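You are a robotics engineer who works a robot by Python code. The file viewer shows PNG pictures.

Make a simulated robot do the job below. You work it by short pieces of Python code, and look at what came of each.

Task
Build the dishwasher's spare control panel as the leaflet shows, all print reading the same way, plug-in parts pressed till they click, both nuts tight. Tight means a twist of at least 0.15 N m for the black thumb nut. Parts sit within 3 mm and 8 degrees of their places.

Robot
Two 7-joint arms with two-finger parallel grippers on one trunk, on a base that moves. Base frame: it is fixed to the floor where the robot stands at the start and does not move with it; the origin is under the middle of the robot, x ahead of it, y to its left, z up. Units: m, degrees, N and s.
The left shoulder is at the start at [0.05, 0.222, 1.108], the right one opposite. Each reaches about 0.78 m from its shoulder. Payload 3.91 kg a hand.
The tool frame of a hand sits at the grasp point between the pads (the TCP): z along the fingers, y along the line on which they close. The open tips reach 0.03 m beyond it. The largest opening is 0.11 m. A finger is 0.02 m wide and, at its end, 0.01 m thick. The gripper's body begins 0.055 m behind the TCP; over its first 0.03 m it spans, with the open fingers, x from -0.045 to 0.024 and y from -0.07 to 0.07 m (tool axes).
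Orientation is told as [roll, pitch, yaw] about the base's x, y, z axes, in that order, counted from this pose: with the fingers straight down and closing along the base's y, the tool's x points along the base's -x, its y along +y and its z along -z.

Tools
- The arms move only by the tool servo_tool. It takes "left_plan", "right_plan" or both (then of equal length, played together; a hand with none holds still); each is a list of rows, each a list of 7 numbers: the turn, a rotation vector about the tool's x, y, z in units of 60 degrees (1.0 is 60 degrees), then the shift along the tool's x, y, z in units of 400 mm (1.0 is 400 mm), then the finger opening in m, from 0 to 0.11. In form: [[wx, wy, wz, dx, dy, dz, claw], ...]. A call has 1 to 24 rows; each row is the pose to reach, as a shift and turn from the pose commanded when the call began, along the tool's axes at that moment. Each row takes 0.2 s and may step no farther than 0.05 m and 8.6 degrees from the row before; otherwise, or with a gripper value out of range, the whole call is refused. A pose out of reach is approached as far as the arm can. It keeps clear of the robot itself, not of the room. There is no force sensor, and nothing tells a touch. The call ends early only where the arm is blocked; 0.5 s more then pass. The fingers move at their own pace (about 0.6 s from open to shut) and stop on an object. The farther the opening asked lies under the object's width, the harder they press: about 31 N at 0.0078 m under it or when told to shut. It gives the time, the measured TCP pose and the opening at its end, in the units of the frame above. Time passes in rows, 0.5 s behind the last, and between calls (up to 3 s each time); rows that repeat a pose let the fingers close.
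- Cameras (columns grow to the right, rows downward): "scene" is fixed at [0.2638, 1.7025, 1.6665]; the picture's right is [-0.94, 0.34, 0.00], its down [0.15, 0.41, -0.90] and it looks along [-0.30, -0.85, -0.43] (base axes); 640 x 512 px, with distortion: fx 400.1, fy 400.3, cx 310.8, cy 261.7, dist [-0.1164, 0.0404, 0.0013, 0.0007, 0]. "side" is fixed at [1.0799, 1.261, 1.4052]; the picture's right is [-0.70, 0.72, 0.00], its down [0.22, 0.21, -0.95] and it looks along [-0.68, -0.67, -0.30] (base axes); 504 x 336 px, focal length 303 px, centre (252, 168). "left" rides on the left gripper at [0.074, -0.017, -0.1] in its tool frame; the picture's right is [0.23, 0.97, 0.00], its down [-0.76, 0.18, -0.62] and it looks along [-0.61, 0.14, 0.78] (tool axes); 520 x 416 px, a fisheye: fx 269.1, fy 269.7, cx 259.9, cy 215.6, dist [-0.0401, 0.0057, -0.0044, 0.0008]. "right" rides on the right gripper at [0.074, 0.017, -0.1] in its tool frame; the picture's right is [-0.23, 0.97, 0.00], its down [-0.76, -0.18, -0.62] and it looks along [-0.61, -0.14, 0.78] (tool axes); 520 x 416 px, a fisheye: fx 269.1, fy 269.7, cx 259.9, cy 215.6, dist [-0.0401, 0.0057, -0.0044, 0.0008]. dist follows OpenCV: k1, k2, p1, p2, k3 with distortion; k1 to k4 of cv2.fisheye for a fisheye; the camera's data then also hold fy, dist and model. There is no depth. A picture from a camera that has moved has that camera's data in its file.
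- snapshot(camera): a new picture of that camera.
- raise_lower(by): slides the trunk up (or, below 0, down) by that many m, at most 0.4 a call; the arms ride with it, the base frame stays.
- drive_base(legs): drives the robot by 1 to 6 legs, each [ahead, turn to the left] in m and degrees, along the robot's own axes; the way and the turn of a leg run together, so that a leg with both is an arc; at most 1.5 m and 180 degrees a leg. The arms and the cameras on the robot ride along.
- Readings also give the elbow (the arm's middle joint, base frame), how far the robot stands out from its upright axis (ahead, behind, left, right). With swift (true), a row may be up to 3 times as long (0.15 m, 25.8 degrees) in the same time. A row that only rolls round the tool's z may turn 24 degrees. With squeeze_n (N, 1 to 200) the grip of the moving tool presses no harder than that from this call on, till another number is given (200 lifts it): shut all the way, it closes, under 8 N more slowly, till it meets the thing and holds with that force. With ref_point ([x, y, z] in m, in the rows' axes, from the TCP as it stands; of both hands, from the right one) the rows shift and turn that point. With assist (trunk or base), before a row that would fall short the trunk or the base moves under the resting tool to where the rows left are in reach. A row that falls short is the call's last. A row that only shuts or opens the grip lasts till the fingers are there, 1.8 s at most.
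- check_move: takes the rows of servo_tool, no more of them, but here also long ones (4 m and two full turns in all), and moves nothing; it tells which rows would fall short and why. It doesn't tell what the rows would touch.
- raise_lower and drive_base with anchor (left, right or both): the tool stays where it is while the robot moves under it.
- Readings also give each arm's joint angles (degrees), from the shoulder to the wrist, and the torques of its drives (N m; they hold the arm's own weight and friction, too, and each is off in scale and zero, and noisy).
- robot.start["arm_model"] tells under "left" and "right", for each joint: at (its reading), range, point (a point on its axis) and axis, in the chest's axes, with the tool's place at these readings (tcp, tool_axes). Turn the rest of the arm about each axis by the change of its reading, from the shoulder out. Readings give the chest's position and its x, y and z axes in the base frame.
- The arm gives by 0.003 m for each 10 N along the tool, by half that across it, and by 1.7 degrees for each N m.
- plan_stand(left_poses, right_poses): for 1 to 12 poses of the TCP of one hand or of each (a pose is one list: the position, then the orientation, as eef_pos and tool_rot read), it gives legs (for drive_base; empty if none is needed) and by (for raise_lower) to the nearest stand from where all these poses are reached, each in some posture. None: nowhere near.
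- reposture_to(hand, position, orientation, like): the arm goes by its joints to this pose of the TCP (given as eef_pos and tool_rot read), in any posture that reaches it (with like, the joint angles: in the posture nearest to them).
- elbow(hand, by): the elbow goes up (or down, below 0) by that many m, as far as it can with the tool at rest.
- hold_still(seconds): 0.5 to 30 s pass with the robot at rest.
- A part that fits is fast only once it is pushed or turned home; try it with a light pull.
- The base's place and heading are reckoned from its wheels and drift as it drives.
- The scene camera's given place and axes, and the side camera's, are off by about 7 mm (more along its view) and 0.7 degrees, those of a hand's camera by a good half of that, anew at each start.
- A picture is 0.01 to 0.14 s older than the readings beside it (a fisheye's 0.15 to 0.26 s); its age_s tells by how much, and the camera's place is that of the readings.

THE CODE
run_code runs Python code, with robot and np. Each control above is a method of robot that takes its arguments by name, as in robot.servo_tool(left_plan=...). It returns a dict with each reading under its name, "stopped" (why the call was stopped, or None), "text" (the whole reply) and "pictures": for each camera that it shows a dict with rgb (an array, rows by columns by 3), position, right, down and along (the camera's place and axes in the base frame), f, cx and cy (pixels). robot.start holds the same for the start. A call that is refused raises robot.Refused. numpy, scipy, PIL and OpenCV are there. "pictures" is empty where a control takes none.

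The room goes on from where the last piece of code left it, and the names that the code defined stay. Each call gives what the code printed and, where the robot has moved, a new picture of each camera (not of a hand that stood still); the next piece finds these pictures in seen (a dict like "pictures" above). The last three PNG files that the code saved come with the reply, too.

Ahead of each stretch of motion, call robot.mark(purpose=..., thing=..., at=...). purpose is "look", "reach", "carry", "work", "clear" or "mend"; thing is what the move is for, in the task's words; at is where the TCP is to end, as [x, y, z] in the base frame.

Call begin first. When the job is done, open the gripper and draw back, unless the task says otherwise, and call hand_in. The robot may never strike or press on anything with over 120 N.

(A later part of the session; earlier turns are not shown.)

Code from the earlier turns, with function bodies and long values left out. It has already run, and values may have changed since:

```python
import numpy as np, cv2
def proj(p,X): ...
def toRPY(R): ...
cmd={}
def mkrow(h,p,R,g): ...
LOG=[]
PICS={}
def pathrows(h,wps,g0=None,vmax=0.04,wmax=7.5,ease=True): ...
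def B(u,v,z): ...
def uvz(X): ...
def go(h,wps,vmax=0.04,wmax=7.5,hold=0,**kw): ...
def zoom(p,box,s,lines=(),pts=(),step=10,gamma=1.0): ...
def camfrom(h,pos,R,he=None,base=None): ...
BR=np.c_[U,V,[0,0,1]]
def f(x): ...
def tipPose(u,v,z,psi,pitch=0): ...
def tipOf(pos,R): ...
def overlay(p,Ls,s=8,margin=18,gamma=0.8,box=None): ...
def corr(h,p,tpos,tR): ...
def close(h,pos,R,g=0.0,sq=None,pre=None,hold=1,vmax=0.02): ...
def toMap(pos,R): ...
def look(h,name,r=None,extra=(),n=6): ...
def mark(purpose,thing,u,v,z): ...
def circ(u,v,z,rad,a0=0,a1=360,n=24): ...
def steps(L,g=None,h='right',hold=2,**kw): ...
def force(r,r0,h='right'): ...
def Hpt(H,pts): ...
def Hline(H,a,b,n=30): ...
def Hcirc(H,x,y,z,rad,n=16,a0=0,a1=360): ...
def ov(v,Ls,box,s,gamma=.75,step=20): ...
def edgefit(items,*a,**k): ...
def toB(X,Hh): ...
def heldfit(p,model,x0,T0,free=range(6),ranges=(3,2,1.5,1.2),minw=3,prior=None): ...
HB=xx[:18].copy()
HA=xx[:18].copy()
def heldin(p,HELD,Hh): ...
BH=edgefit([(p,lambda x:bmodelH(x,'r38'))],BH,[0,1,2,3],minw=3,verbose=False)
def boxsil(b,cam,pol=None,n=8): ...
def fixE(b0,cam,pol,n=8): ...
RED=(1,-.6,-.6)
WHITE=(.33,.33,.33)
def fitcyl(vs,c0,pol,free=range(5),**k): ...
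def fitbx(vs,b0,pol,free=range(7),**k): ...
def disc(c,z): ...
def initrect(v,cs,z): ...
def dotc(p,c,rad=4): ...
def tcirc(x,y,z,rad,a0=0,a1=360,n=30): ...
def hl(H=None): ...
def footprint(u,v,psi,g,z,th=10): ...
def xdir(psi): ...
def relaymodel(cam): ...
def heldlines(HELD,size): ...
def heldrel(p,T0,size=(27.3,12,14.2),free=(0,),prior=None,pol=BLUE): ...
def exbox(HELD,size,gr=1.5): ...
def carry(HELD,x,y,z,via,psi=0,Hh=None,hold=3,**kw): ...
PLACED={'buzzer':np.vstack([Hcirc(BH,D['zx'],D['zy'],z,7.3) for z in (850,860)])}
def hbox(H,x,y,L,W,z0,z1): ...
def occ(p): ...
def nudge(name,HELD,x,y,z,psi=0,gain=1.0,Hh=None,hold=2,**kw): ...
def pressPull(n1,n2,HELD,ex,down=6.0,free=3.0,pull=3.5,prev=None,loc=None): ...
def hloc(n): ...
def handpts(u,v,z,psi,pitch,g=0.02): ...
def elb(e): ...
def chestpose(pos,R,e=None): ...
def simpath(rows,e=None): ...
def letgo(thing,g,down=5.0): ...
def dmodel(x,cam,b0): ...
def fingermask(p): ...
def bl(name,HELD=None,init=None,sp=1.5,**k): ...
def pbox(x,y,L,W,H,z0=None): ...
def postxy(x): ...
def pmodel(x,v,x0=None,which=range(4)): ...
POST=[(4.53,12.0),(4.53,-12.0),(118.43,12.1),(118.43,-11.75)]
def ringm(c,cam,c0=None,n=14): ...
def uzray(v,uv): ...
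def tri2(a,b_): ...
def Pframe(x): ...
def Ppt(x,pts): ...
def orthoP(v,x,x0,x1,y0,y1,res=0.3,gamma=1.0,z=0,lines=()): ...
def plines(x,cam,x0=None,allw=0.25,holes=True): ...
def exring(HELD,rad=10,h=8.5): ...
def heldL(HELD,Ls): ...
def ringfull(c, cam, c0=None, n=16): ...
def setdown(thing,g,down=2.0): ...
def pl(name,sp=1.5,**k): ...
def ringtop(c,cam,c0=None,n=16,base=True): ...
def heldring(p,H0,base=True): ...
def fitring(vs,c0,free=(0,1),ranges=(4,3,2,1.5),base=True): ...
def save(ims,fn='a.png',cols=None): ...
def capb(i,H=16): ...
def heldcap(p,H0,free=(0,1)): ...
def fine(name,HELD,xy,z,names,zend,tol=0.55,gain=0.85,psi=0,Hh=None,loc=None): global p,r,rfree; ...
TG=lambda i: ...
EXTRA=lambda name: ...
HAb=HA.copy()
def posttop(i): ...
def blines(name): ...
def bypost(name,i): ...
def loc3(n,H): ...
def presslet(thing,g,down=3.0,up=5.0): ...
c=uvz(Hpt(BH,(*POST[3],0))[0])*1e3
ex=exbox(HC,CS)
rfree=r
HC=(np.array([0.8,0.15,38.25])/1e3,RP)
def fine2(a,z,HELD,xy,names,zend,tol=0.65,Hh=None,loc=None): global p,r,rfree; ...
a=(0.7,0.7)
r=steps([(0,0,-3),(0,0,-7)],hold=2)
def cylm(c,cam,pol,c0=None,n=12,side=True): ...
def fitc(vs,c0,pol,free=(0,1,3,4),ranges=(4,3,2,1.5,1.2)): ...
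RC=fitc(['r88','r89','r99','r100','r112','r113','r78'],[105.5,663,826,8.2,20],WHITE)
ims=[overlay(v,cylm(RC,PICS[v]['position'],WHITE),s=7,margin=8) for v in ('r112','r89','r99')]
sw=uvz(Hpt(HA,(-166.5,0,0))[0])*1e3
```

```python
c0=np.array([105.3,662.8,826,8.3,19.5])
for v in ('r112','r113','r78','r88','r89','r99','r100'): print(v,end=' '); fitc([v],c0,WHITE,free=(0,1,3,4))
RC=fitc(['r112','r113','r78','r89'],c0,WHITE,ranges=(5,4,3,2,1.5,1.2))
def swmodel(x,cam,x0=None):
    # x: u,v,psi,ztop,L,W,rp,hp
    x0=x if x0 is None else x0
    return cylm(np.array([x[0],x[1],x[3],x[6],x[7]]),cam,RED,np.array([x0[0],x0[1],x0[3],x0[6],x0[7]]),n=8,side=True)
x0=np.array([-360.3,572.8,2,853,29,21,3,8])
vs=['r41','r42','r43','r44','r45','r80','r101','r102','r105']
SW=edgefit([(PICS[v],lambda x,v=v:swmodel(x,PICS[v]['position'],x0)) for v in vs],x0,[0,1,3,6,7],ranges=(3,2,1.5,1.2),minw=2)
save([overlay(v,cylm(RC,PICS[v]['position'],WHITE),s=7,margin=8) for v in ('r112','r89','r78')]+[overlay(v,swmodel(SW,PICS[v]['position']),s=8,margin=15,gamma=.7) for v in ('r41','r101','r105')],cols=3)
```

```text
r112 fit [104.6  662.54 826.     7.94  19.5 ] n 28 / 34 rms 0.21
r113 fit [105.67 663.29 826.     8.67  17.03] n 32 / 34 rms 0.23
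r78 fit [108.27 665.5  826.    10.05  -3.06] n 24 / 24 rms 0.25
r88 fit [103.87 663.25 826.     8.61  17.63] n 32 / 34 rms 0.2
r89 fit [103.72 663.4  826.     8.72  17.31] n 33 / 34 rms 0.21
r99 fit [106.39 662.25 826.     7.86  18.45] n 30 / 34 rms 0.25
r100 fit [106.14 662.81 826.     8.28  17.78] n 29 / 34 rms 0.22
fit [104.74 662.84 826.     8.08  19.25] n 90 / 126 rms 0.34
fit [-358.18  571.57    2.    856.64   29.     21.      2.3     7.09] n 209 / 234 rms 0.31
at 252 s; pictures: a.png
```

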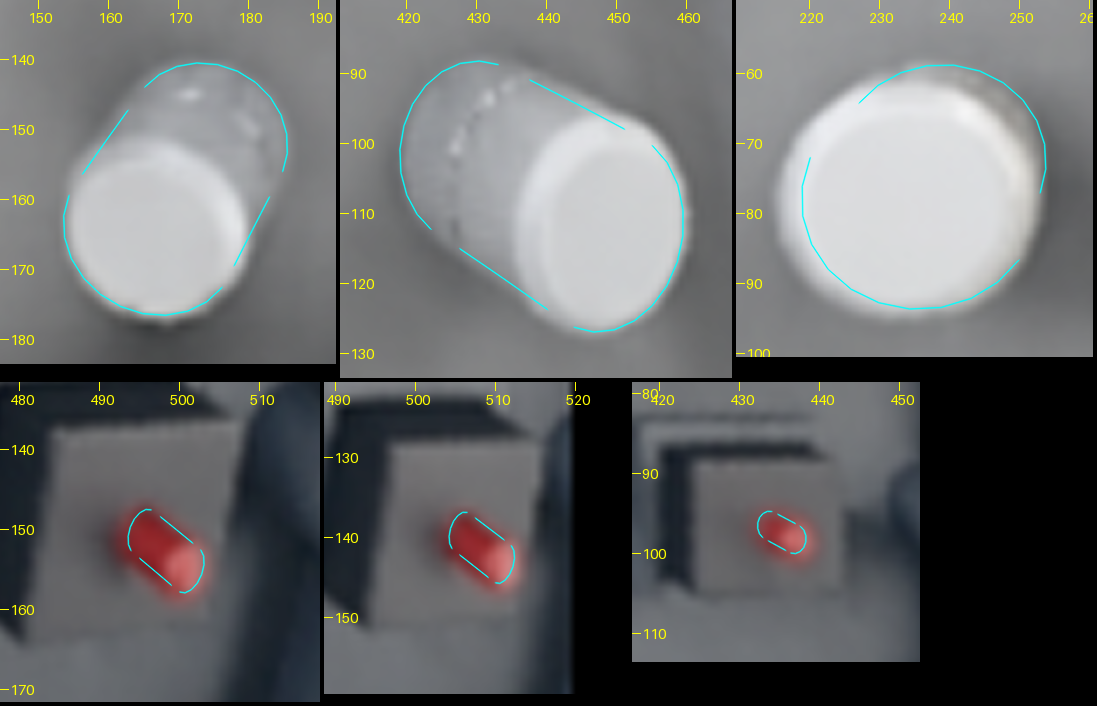

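```python
t0=presslet('white button cap',0.023,down=0,up=5.5)
PLACED['cap3']=hbox(BH,*POST[3],19,15.5,854,874.5)
PS,PT=62,-29
mark('reach','round white cap',104.7,662.8,838)
wps=[(*tipPose(t0[0],t0[1],888,2),.023),(*tipPose(t0[0]+15,t0[1]+10,908,10,-4),.024),(*tipPose(95,655,900,PS-4,PT+2),.025),(*tipPose(104.7,662.8,880,PS,PT),.025),(*tipPose(104.7,662.8,861,PS,PT),.025)]
r=go('right',wps,hold=3)
p=look('right','r118',r); pl('r118')
rc=fitc(['r118'],RC,WHITE,free=(0,1))
save([p['rgb'],overlay('r118',cylm(rc,p['position'],WHITE),s=7,margin=20)])
```

```text
right t 252.4 err uvz [-1.2 -0.2  2.7] w 0.0169 q [79.4, 30.7, -104.7, 100.9, 76.7, -72.2, 89.8] tq [11.29, 0.07, 4.46, 0.4, 0.15, 0.2, -0.06]
right t 253.1 err uvz [-0.6 -0.7  2.1] w 0.0229 q [79.2, 30.7, -104.7, 100.8, 76.6, -72.1, 89.9] tq [13.07, -0.13, 5.1, 0.41, -0.01, 0.03, 0.0]
right t 256.0 err uvz [-0.2  0.3  0.9] w 0.025 q [79.7, 66.4, -113.3, 105.4, 75.5, -31.0, 0.5] tq [9.62, 1.55, 4.85, 0.59, -0.15, 0.54, 0.06]
r118 read tip [104.23 663.   861.42] [ -0.15 -28.91  61.95] cmd tip [104.7 662.8 861. ] w 0.025
fit [-0.35 -1.38 -0.15 -0.02 -0.01  0.02] n 39 / 327 rms 0.1
  tip [105.65 663.14 861.26] [ -0.18 -28.9   61.99]
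fit [107.17 661.96 826.     8.08  19.25] n 26 / 34 rms 0.31
at 256 s; pictures: scene, right, side, a.png
```

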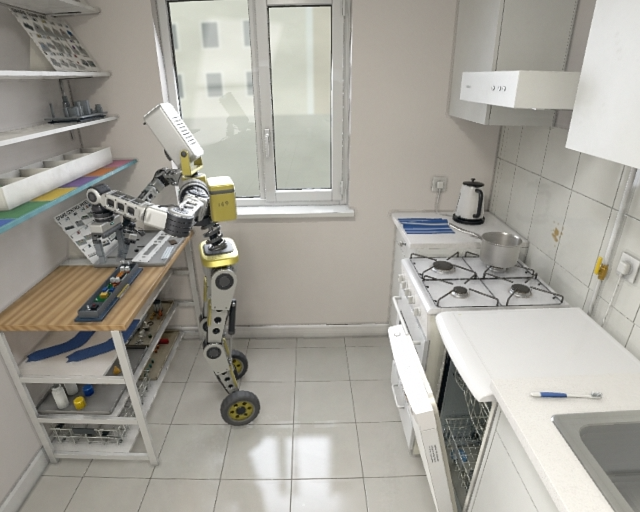

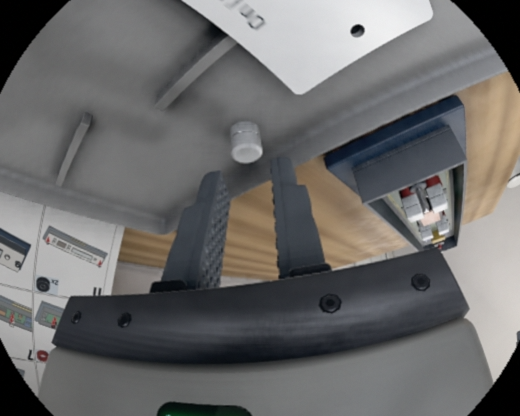

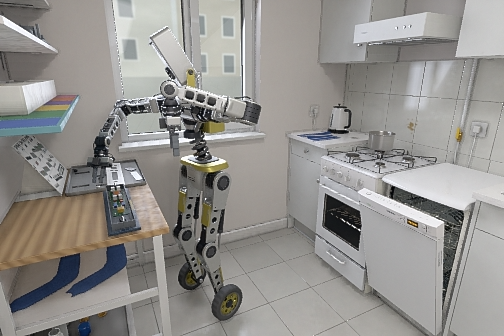

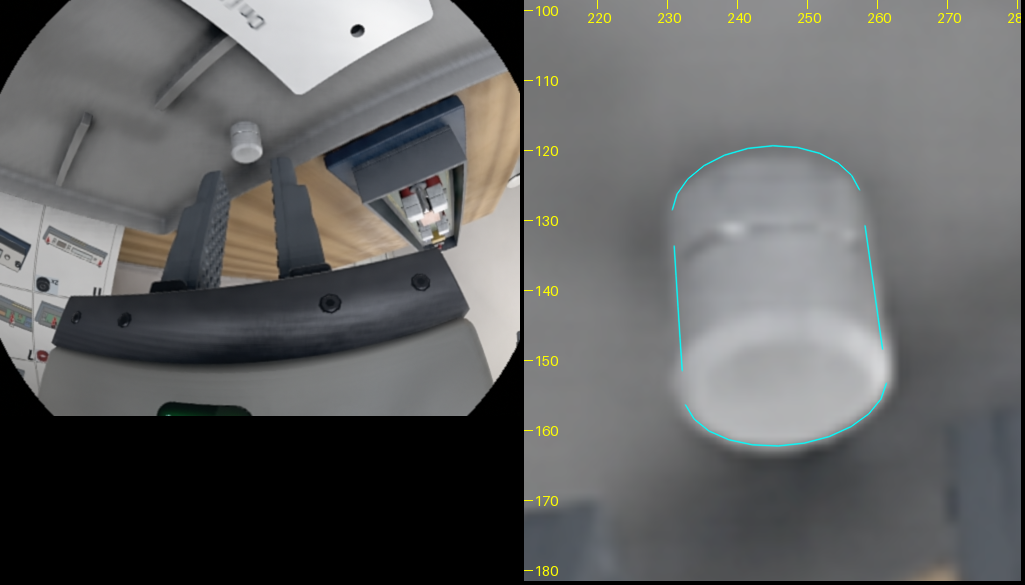

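```python
rc=fitc(['r118'],RC,WHITE)
pos,R=corr('right',p,*tipPose(105.6,662.6,837.8,PS,PT))
r=close('right',pos,R,g=0.0,pre=0.024,hold=2,vmax=0.012)
p=look('right','r119',r); pl('r119')
t=camfrom('right',np.zeros(3),np.eye(3),base=p)
rc=fitc(['r119'],np.r_[rc[:3],8.5,18.3],WHITE)
save([p['rgb'],overlay('r119',cylm(rc,p['position'],WHITE),s=8,margin=15)])
```

```text
fit [105.77 663.16 826.     8.46  17.53] n 32 / 34 rms 0.22
right t 257.9 err uvz [-0.5 -0.1  0.4] w 0.0165 q [76.2, 64.4, -113.6, 102.4, 74.2, -27.3, 0.8] tq [10.03, 1.94, 4.85, 0.6, -0.05, 0.48, -0.01]
r119 read tip [104.11 662.37 838.08] [  0.24 -29.34  61.8 ] cmd tip [104.65 662.26 837.54] w 0.0165
fit [ 0.05 -0.7  -0.12 -0.03 -0.02  0.02] n 42 / 327 rms 0.11
  tip [104.76 662.65 837.95] [  0.21 -29.33  61.84]
fit [105.56 662.02 826.     8.42  18.22] n 13 / 34 rms 0.15
at 258 s; pictures: scene, right, side, a.png
```

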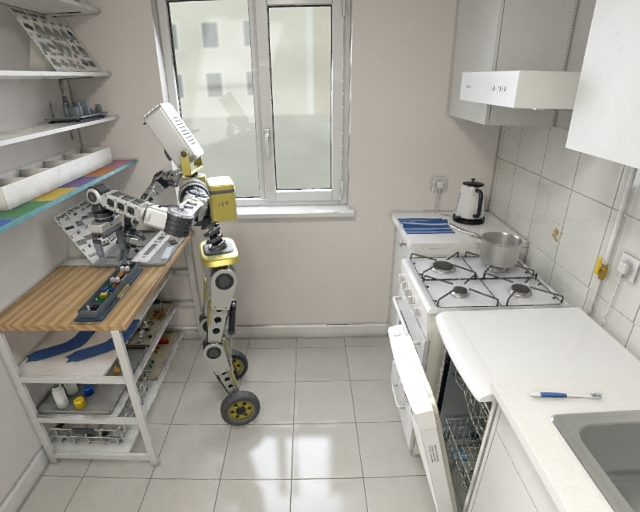

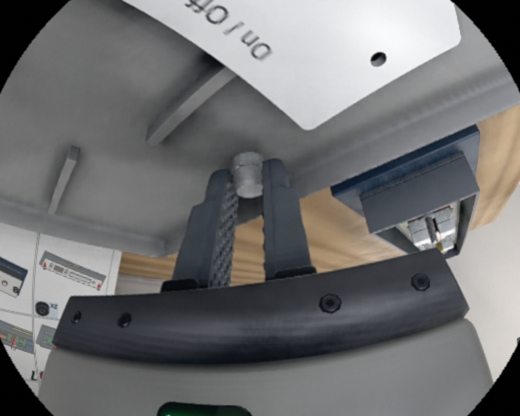

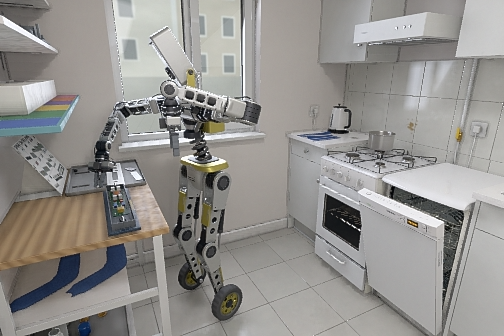

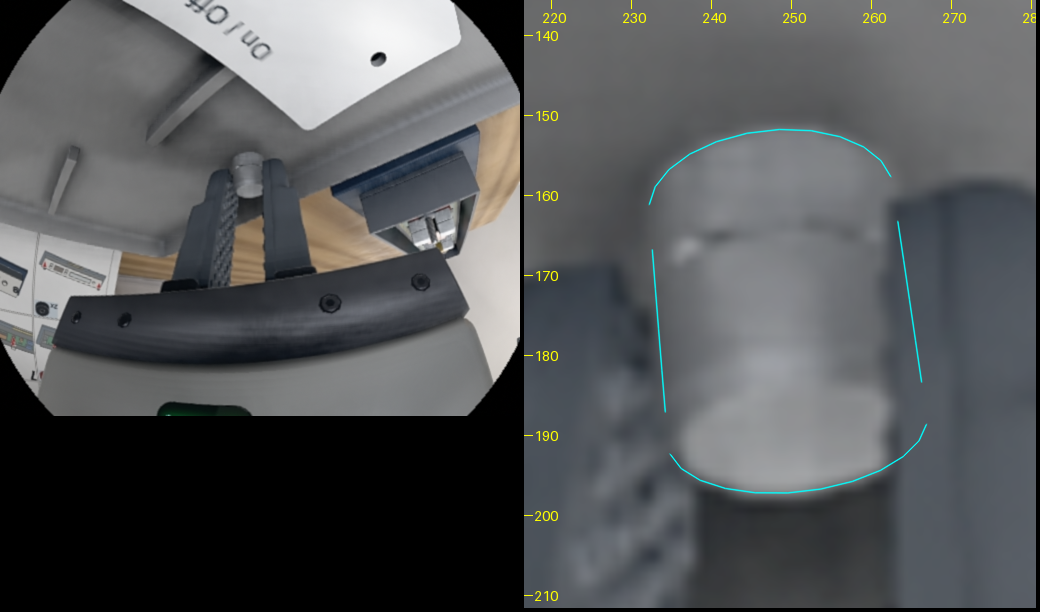

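```python
pos,R=p['pose']
Rn=tipPose(0,0,0,PS,PT)[1]
HK=(R.T@(B(.1053,.6622,.826)-pos),R.T@BR); print(HK[0]*1e3)
HK=(HK[0]*[1,0,1],HK[1])
H0=np.array([0,0,0.])
mark('carry','round white cap',-360,572,867)
r=carry(HK,-359.5,572,871,[(104,662,872,PS,PT),(70,655,908,PS,PT),(-200,600,912,PS,PT),(-335,576,908,PS,PT)],Hh=H0)
ex=[np.vstack([circ(0,0,z,10.2)@BR@HK[1].T+HK[0] for z in(-1.5,20)])]
p=look('right','r120',r,extra=ex); rfree=r
save([p['rgb'],ov('r120',blines('r120')+swmodel(SW,p['position']),(120,0,400,230),4)])
```

```text
[ 6.4555  0.1099 38.1014]
right t 261.7 err uvz [-0.6  0.5  4.4] w 0.0165 q [73.7, -17.4, -100.6, 48.4, 66.5, -49.7, 32.3] tq [14.83, -2.11, 3.82, 0.23, -0.25, 0.39, 0.01]
r120 read tip [-360.64  572.82  887.42] [  0.36 -29.14  61.76] cmd tip [-360.09  572.36  882.95] w 0.0165
at 262 s; pictures: scene, right, side, a.png
```

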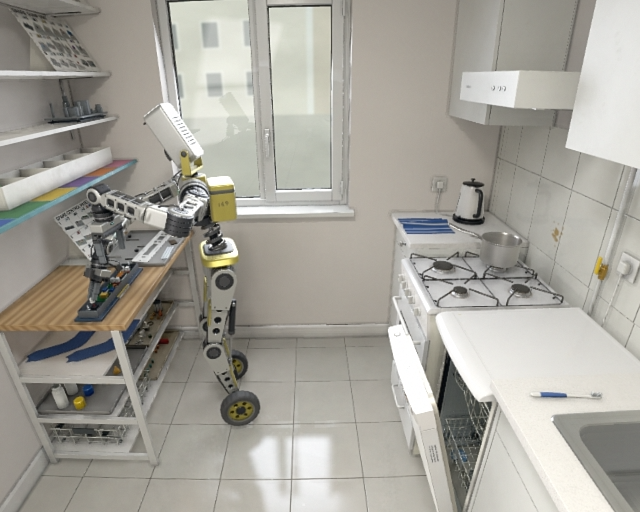

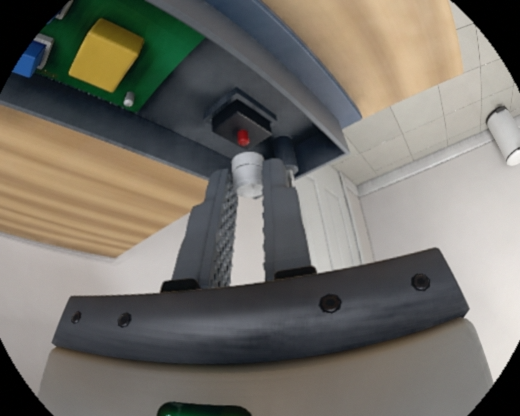

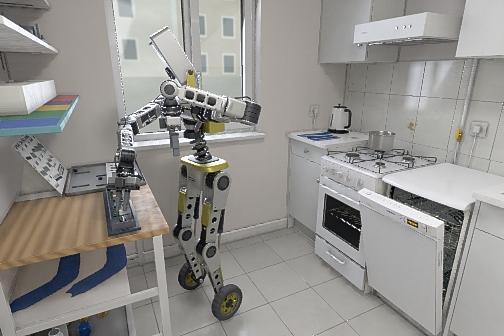

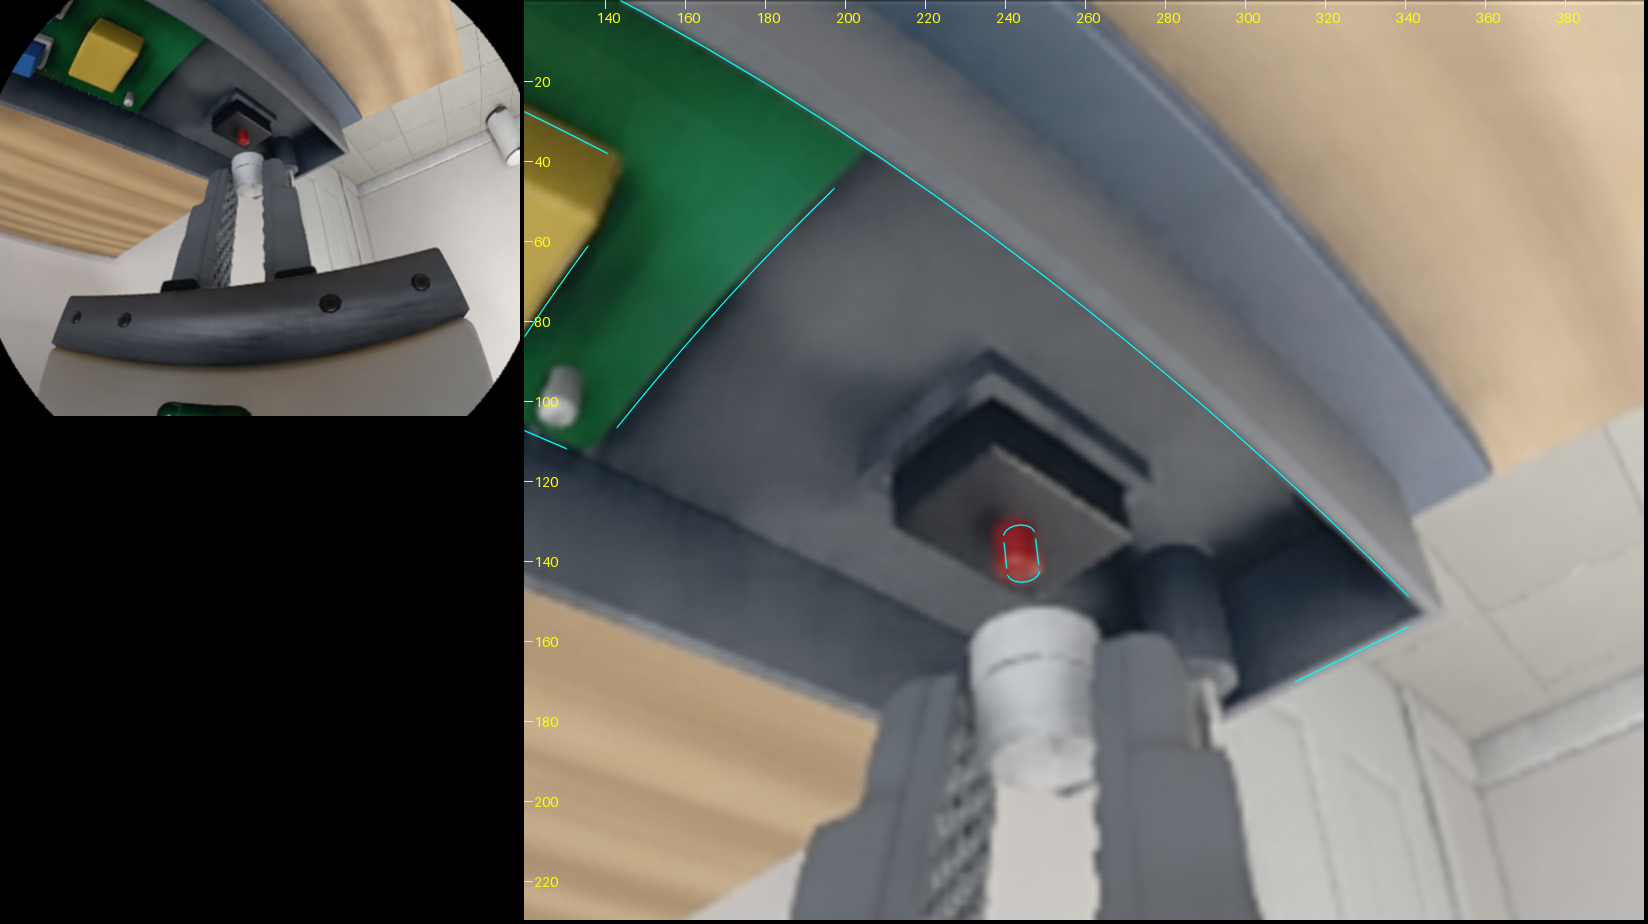

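```python
def hl2(H,cam):
    L,W,zr=H[3]/2,H[4]/2,H[6]; c=toB(cam,H); out=hl(H)
    # far wall's outer top edge, seen against the bench
    out.append((Hline(H,(L-8,W+2.5,zr),(-L+8,W+2.5,zr),60),np.array([1.,0.5,0])))
    return out
bl('r120',None,sp=2,ranges=(4,3,2,1.5,1.2))
for n in ('r20','r22','r23','r24'): print(n,tipOf(*PICS[n]['pose']).round(1),toRPY(PICS[n]['pose'][1]).round(1)+[0,0,20])
def swH(x,H,cam,x0):
    f=lambda x:np.r_[(uvz(Hpt(H,(x[0],x[1],0))[0])*1e3)[:2],x[2],x[3],x[4]]
    return cylm(f(x),cam,RED,f(x0),n=8)
x0=np.array([-165,0,855,2.5,7.5])
save([overlay(v,swH(x0,H,PICS[v]['position'],x0),s=7,margin=30,gamma=.6) for v,H in (('r22',HB),('r23',HB),('r120',HAb))])
```

```text
fit [ 0.77  0.75 -0.25  0.03 -0.    0.01] n 65 / 478 rms 0.28
  tip [-361.63  573.28  887.17] [  0.38 -29.16  61.76]
r20 [-357.4  574.2  851. ] [-0.5 -0.5 91.4]
r22 [-357.4  574.7  852.6] [-0.3 -0.3 91.6]
r23 [-288.8  581.2  925.5] [ 0.   0.  54.8]
r24 [-134.8  591.   926.6] [ 0.1 -0.1 -0.2]
at 262 s; pictures: a.png
```

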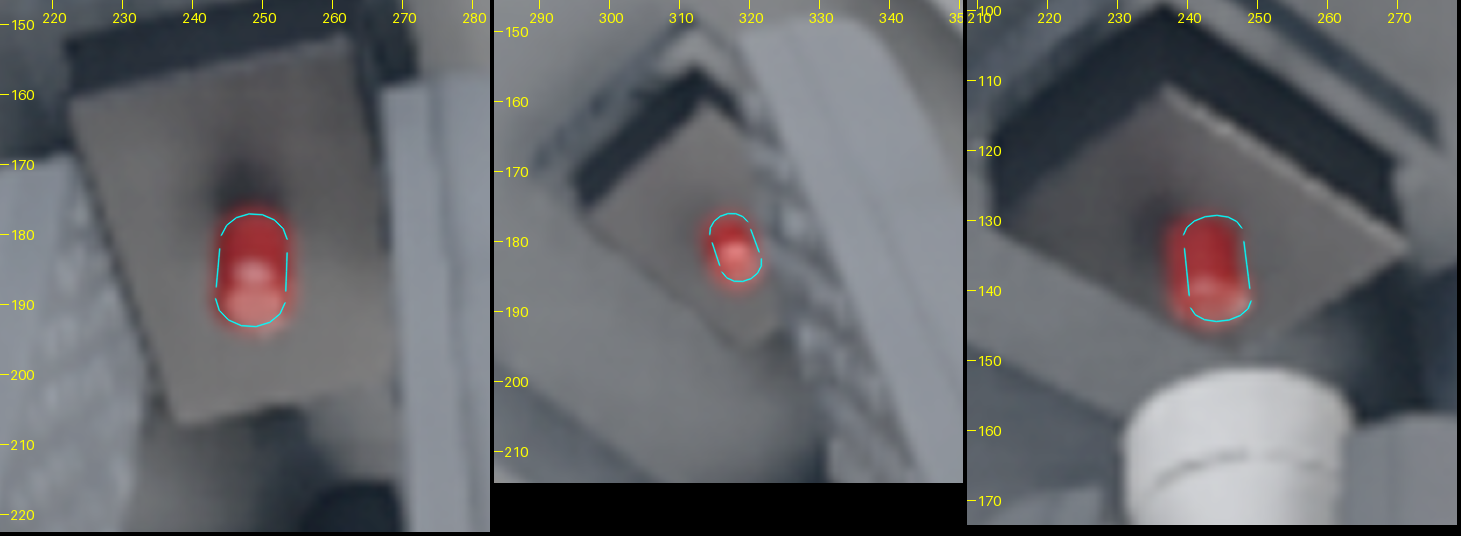

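```python
VH=[('r20',HB),('r22',HB),('r23',HB),('r24',HB),('r120',HAb),('r105',HAb),('r101',HAb),('r102',HAb)]
xs=edgefit([(PICS[v],lambda x,v=v,H=H:swH(x,H,PICS[v]['position'],x0)) for v,H in VH],x0,range(5),ranges=(3,2,1.5,1.2),minw=2)
for v,H in VH: print(v,end=' '); edgefit([(PICS[v],lambda x:swH(x,H,PICS[v]['position'],x0))],xs,[0,1],ranges=(2,1.5,1.2),minw=2)
RK=np.array([0,0,0,8.6,18.0])
q=fingermask(p)
H_,Ls=heldfit(q,lambda cam:cylm(RK,cam,WHITE)[1:],None,HK,free=(0,1),ranges=(3,2,1.5),minw=2); print(H_[0]*1e3,HK[0]*1e3)
print(heldin(p,HK,HAb),heldin(p,H_,HAb))
save([zoom(p,(215,115,285,205),9,Ls+[proj(p,L[0]) for L in swH(xs,HAb,p['position'],x0)],gamma=.7)])
```

```text
fit [-162.98   -0.96  857.56    2.34    6.87] n 130 / 208 rms 0.26
r20 fit [-162.98   -0.96  857.56    2.34    6.87] n 0 / 26 rms nan
r22 fit [-162.98   -0.96  857.56    2.34    6.87] n 0 / 26 rms nan
r23 fit [-163.59   -0.58  857.56    2.34    6.87] n 9 / 26 rms 0.17
r24 fit [-163.28   -0.81  857.56    2.34    6.87] n 26 / 26 rms 0.24
r120 fit [-162.56   -0.84  857.56    2.34    6.87] n 24 / 26 rms 0.25
r105 fit [-163.31   -0.75  857.56    2.34    6.87] n 26 / 26 rms 0.18
r101 fit [-162.71   -1.12  857.56    2.34    6.87] n 25 / 26 rms 0.22
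r102 fit [-163.37   -0.95  857.56    2.34    6.87] n 19 / 26 rms 0.23
fit [ 0.35 -0.07  0.    0.    0.    0.  ] n 16 / 22 rms 0.19
[ 6.7518 -0.1032 37.9346] [ 6.4555  0.     38.1014]
(array([-166.2537,    0.808 ,  875.218 ]), array([-0.2168, -0.0818, -2.0154])) (array([-165.9077,    0.7268,  875.2187]), array([-0.2168, -0.0818, -2.0154]))
at 262 s; pictures: a.png
```

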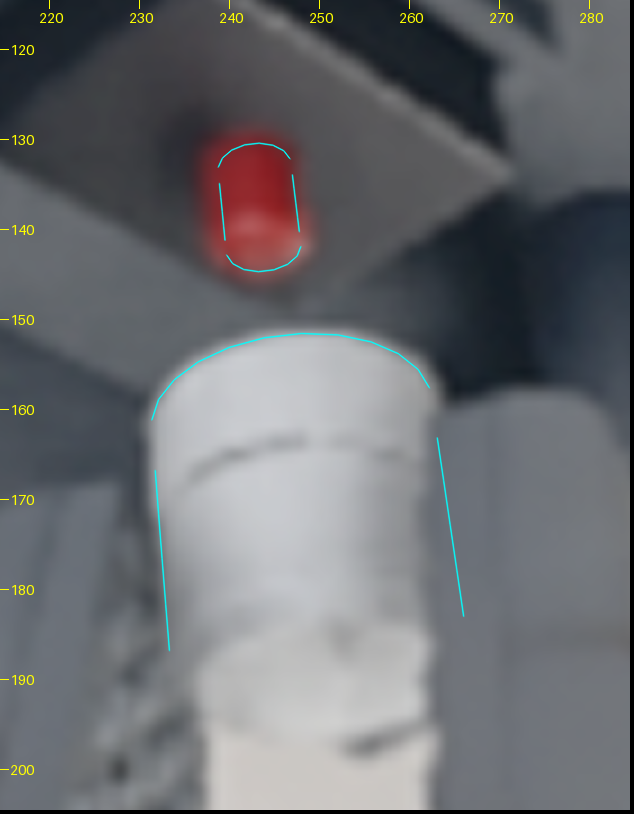

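```python
def unm(v): q=dict(PICS[v]); q['mask']=np.full((416,520),255,np.uint8); return q
VH=[('r19',HB),('r20',HB),('r22',HB),('r23',HB),('r24',HB),('r120',HAb),('r105',HAb)]
xs=edgefit([(unm(v),lambda x,v=v,H=H:swH(x,H,PICS[v]['position'],x0)) for v,H in VH],x0,range(5),ranges=(3,2,1.5,1.2),minw=2)
for v,H in VH+[('r101',HAb),('r41',HA)]: print(v,(toB(PICS[v]['position'],H)).round(0),end=' '); edgefit([(unm(v),lambda x:swH(x,H,PICS[v]['position'],x0))],xs,[0,1],ranges=(2,1.5,1.2),minw=2)
lf=look('left','l5',r); lf['mask'][:]=255
save([zoom('l5',(140,150,250,230),9,gamma=.7)])
```

```text
fit [-163.71   -0.6   857.91    2.46    5.86] n 150 / 182 rms 0.32
r19 [-95. -22. 973.] fit [-164.02   -0.24  857.91    2.46    5.86] n 21 / 26 rms 0.26
r20 [-94. -23. 973.] fit [-164.24   -1.13  857.91    2.46    5.86] n 24 / 26 rms 0.33
r22 [-94. -22. 975.] fit [-164.04   -0.81  857.91    2.46    5.86] n 25 / 26 rms 0.33
r23 [ -53.  -55. 1048.] fit [-163.64   -0.05  857.91    2.46    5.86] n 25 / 26 rms 0.35
r24 [  34.  -61. 1049.] fit [-163.71   -0.74  857.91    2.46    5.86] n 26 / 26 rms 0.28
r120 [-72. -78. 959.] fit [-162.96   -0.59  857.91    2.46    5.86] n 26 / 26 rms 0.33
r105 [  28.  -85. 1130.] fit [-163.49   -0.7   857.91    2.46    5.86] n 26 / 26 rms 0.2
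r101 [  25.  -82. 1002.] fit [-163.24   -0.89  857.91    2.46    5.86] n 26 / 26 rms 0.28
r41 [-10. -79. 985.] fit [-163.03   -0.8   857.91    2.46    5.86] n 26 / 26 rms 0.34
l5 read tip [-471.24  371.   1128.74] [-0.02  0.13 -6.43] cmd tip [-471.37  371.34 1128.08] w 0.1101
at 262 s; pictures: a.png
```

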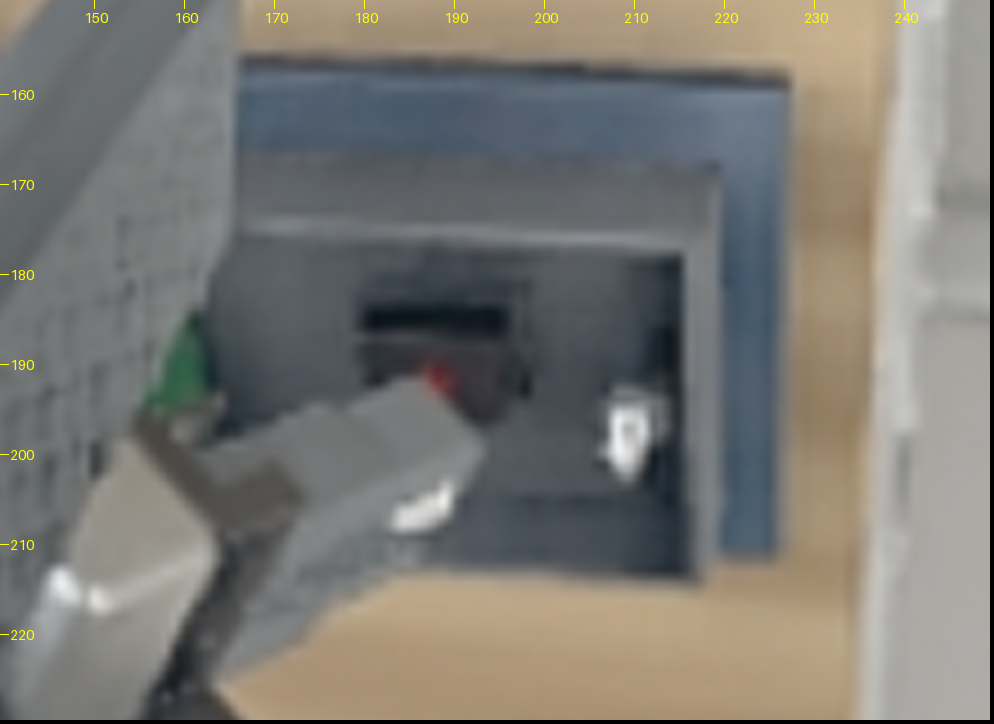

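```python
for n in ('l2','l3','l4','l5'):
    q=PICS[n]; print(n,toB(q['position'],HA).round(0))
def hends(H):
    L,W,zr=H[3]/2,H[4]/2,H[6]
    return [(Hline(H,(-L+3,-W,zr),(-140,-W,zr),25),1),(Hline(H,(-L,W-3,zr),(-L,-W+3,zr),20),1)]
ims=[]
for n in ('l4','l5'):
    q=PICS[n]; ims.append(ov(n,hends(HA)+swH(xs,HA,q['position'],x0)+[Hcirc(HA,-207.4,0,865.3,7),Hcirc(HA,-207.4,0,885,2.5)],np.r_[proj(q,Hpt(HA,(-180,0,860)))[0]-45,proj(q,Hpt(HA,(-180,0,860)))[0]+45],9,gamma=.6))
save(ims)
```

```text
l2 [-277. -270. 1136.]
l3 [-277. -270. 1136.]
l4 [-276. -271. 1136.]
l5 [-276. -270. 1256.]
at 262 s; pictures: a.png
```

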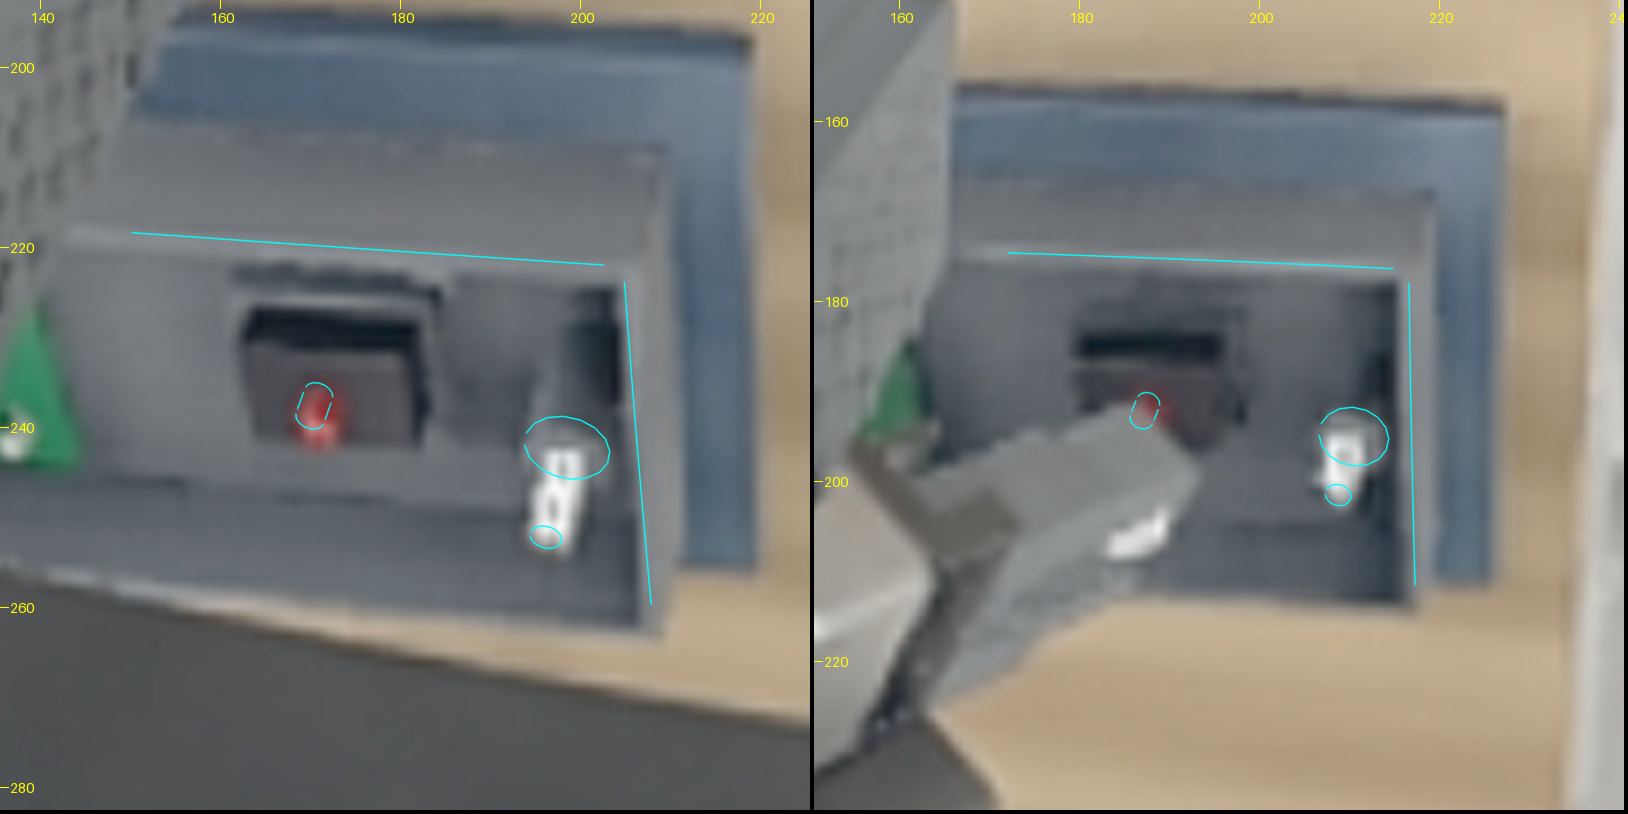

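```python
HK=(np.array([6.7,-0.05,37.95])/1e3,HK[1])
PLG=(-163.8,0.1)
def locK(n,H,init=None):
    bl(n,None,sp=2,ranges=(4,3,2,1.5,1.2),init=init); print('  held',*[a.round(2) for a in heldin(PICS[n],H,HAb)])
r=nudge('r120',HK,*PLG,865.5,gain=0.8,psi=-2.02,Hh=HAb); rfree=r
p=look('right','r121',r,extra=ex); locK('r121',HK)
xk=np.array([*PLG,857,2.46,6])
save([ov('r121',swH(xk,HAb,p['position'],xk)+blines('r121'),(190,90,310,205),8,gamma=.6)])
```

```text
right t 262.8 err uvz [-1.8  0.5  4.5] w 0.0165 q [72.6, -17.6, -101.0, 47.6, 65.9, -48.9, 32.2] tq [13.91, -2.39, 3.89, 0.23, -0.21, 0.42, 0.0]
r121 read tip [-360.11  572.86  878.15] [  0.31 -29.15  61.7 ] cmd tip [-358.31  571.89  873.22] w 0.0165
fit [-0.64 -0.41 -0.02  0.01 -0.   -0.01] n 70 / 478 rms 0.25
  tip [-359.51  572.39  878.13] [  0.32 -29.16  61.68]
  held [-163.9    -0.24  866.2 ] [-0.16 -0.1  -2.12]
at 263 s; pictures: scene, right, side, a.png
```

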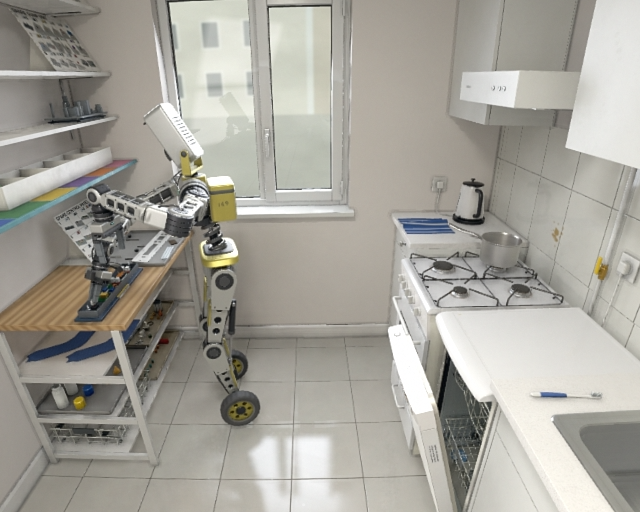

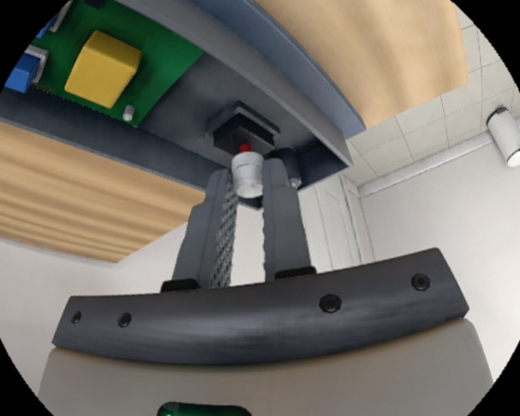

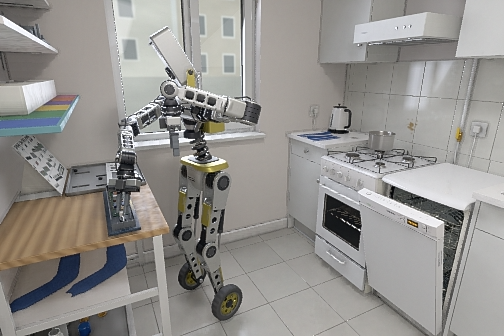

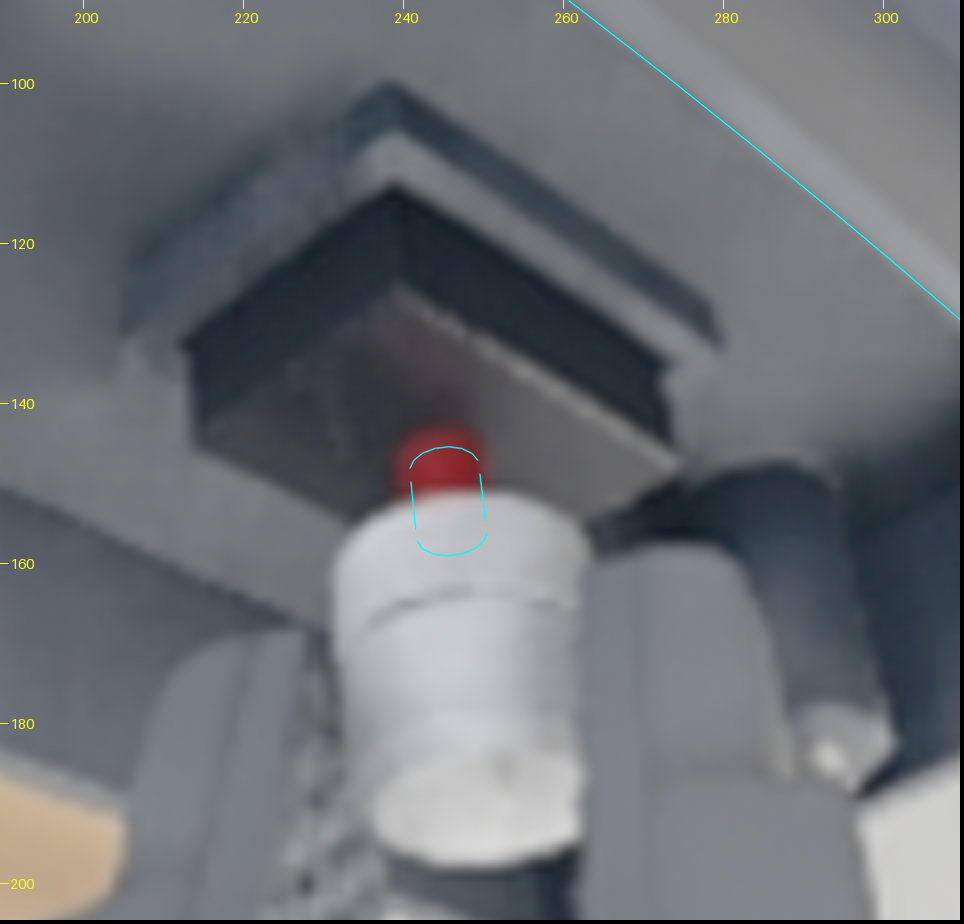

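```python
a=(0.25,0.55)
r=steps([(*a,-1),(*a,-2.3),(*a,-3.6),(*a,-5.2),(*a,-7)],hold=2)
p=look('right','r122',r,extra=ex); locK('r122',HK); print(force(r,rfree))
save([ov('r122',swH(xk,HAb,p['position'],xk),(190,90,310,205),8,gamma=.6)])
```

```text
right t 264.3 err uvz [-1.3 -0.7  3.9] w 0.0165 q [71.5, -18.0, -101.3, 46.4, 65.3, -48.1, 31.8] tq [13.57, -3.07, 3.33, 0.65, -0.08, 0.34, 0.03]
r122 read tip [-359.29  571.99  869.44] [  0.22 -29.16  61.79] cmd tip [-358.06  572.44  866.22] w 0.0165
fit [ 0.27 -0.12 -0.02  0.03 -0.02 -0.  ] n 76 / 478 rms 0.29
  tip [-359.29  572.3   869.43] [  0.23 -29.2   61.78]
  held [-163.67   -0.33  857.49] [-0.08 -0.11 -2.07]
[ 0.4 -1.2 -0.2]
at 264 s; pictures: scene, right, side, a.png
```

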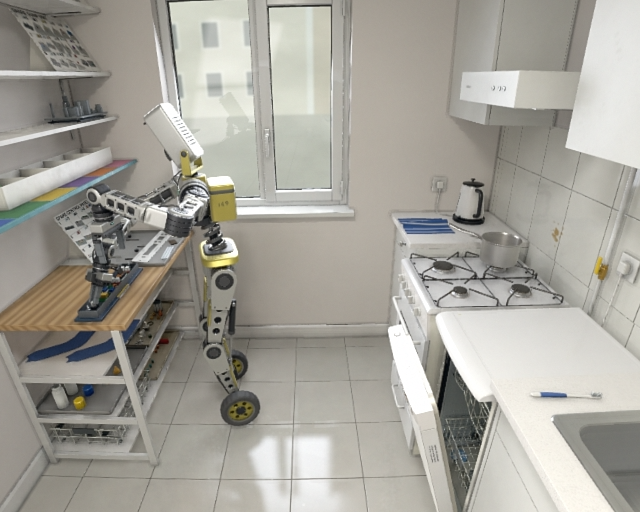

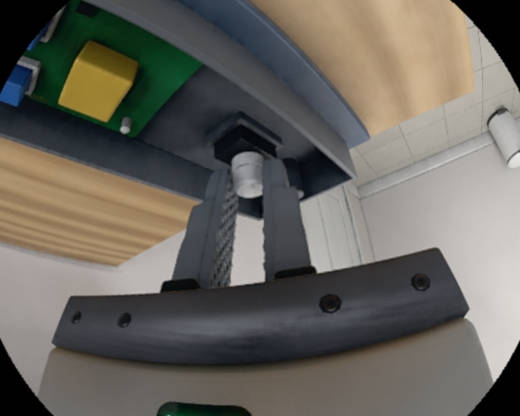

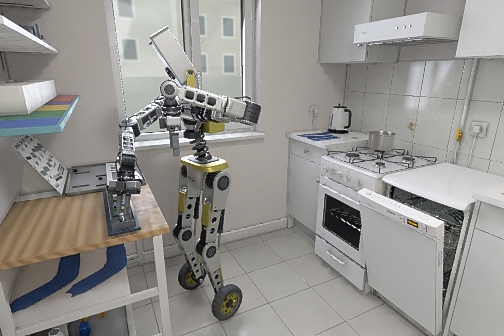

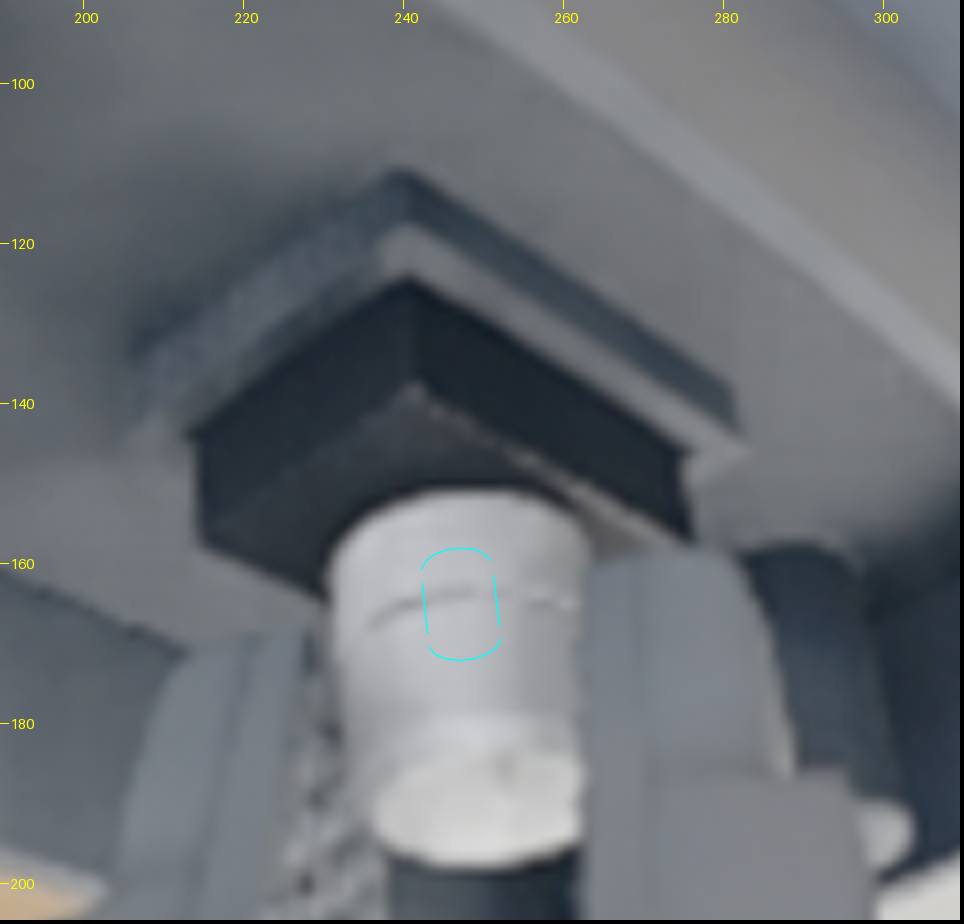

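```python
mark('work','round white cap',-359.5,572,867)
r=steps([(0,0,-3),(0,0,-6.5),(0,0,-10.5)],hold=2)
p=look('right','r123',r,extra=ex); locK('r123',HK,init='r122'); print(force(r,rfree))
zc=tipOf(*p['pose'])[2]-tipOf(*cmd['right'])[2]-3.2; print('compress',zc)
r=steps([(0,0,zc/2),(0,0,zc)],hold=0)
r=steps([(0,0,0),(0,0,0),(0,0,2),(0,0,4.5)],hold=2,squeeze_n=2.5)
p=look('right','r124',r,extra=ex); locK('r124',HK,init='r123'); print(force(r,rfree))
save([zoom(n,(200,100,300,205),8,gamma=.6) for n in ('r123','r124')])
```

```text
right t 265.4 err uvz [-1.4  0.2 11.1] w 0.0165 q [70.9, -18.1, -101.5, 45.9, 64.4, -47.0, 31.9] tq [6.89, -1.59, 0.96, -0.34, 0.49, -0.19, -0.02]
r123 read tip [-359.77  572.34  867.25] [  0.02 -30.03  62.06] cmd tip [-358.06  572.44  855.72] w 0.0165
fit [ 0.3  -0.23 -0.01  0.05 -0.01 -0.04] n 68 / 478 rms 0.3
  tip [-359.68  572.71  867.25] [  0.06 -30.07  62.  ]
  held [-164.19    0.22  855.3 ] [ 0.46  0.59 -1.93]
[ -4.1   0.1 -16.4]
compress 8.331398044701974
right t 266.1 err uvz [-1.3 -0.3  2.2] w 0.0165 q [71.0, -17.8, -101.2, 46.4, 64.7, -47.7, 31.8] tq [13.3, -3.1, 3.63, -0.32, -0.17, 0.27, -0.03]
right t 267.4 err uvz [0.4 0.5 1.4] w 0.0174 q [71.5, -17.5, -100.9, 47.3, 64.7, -48.2, 32.2] tq [14.35, -2.66, 3.91, 0.36, -0.16, 0.38, -0.03]
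r124 read tip [-358.01  572.52  870.83] [  0.22 -29.4   61.79] cmd tip [-358.06  572.44  868.55] w 0.0174
fit [-0.06  1.01 -0.55  0.03 -0.01 -0.01] n 77 / 478 rms 0.27
  tip [-358.95  572.13  870.29] [  0.24 -29.44  61.77]
  held [-163.38   -0.48  858.35] [ 0.03  0.11 -2.08]
[ 1.  -0.6  1.4]
at 267 s; pictures: scene, side, a.png
```

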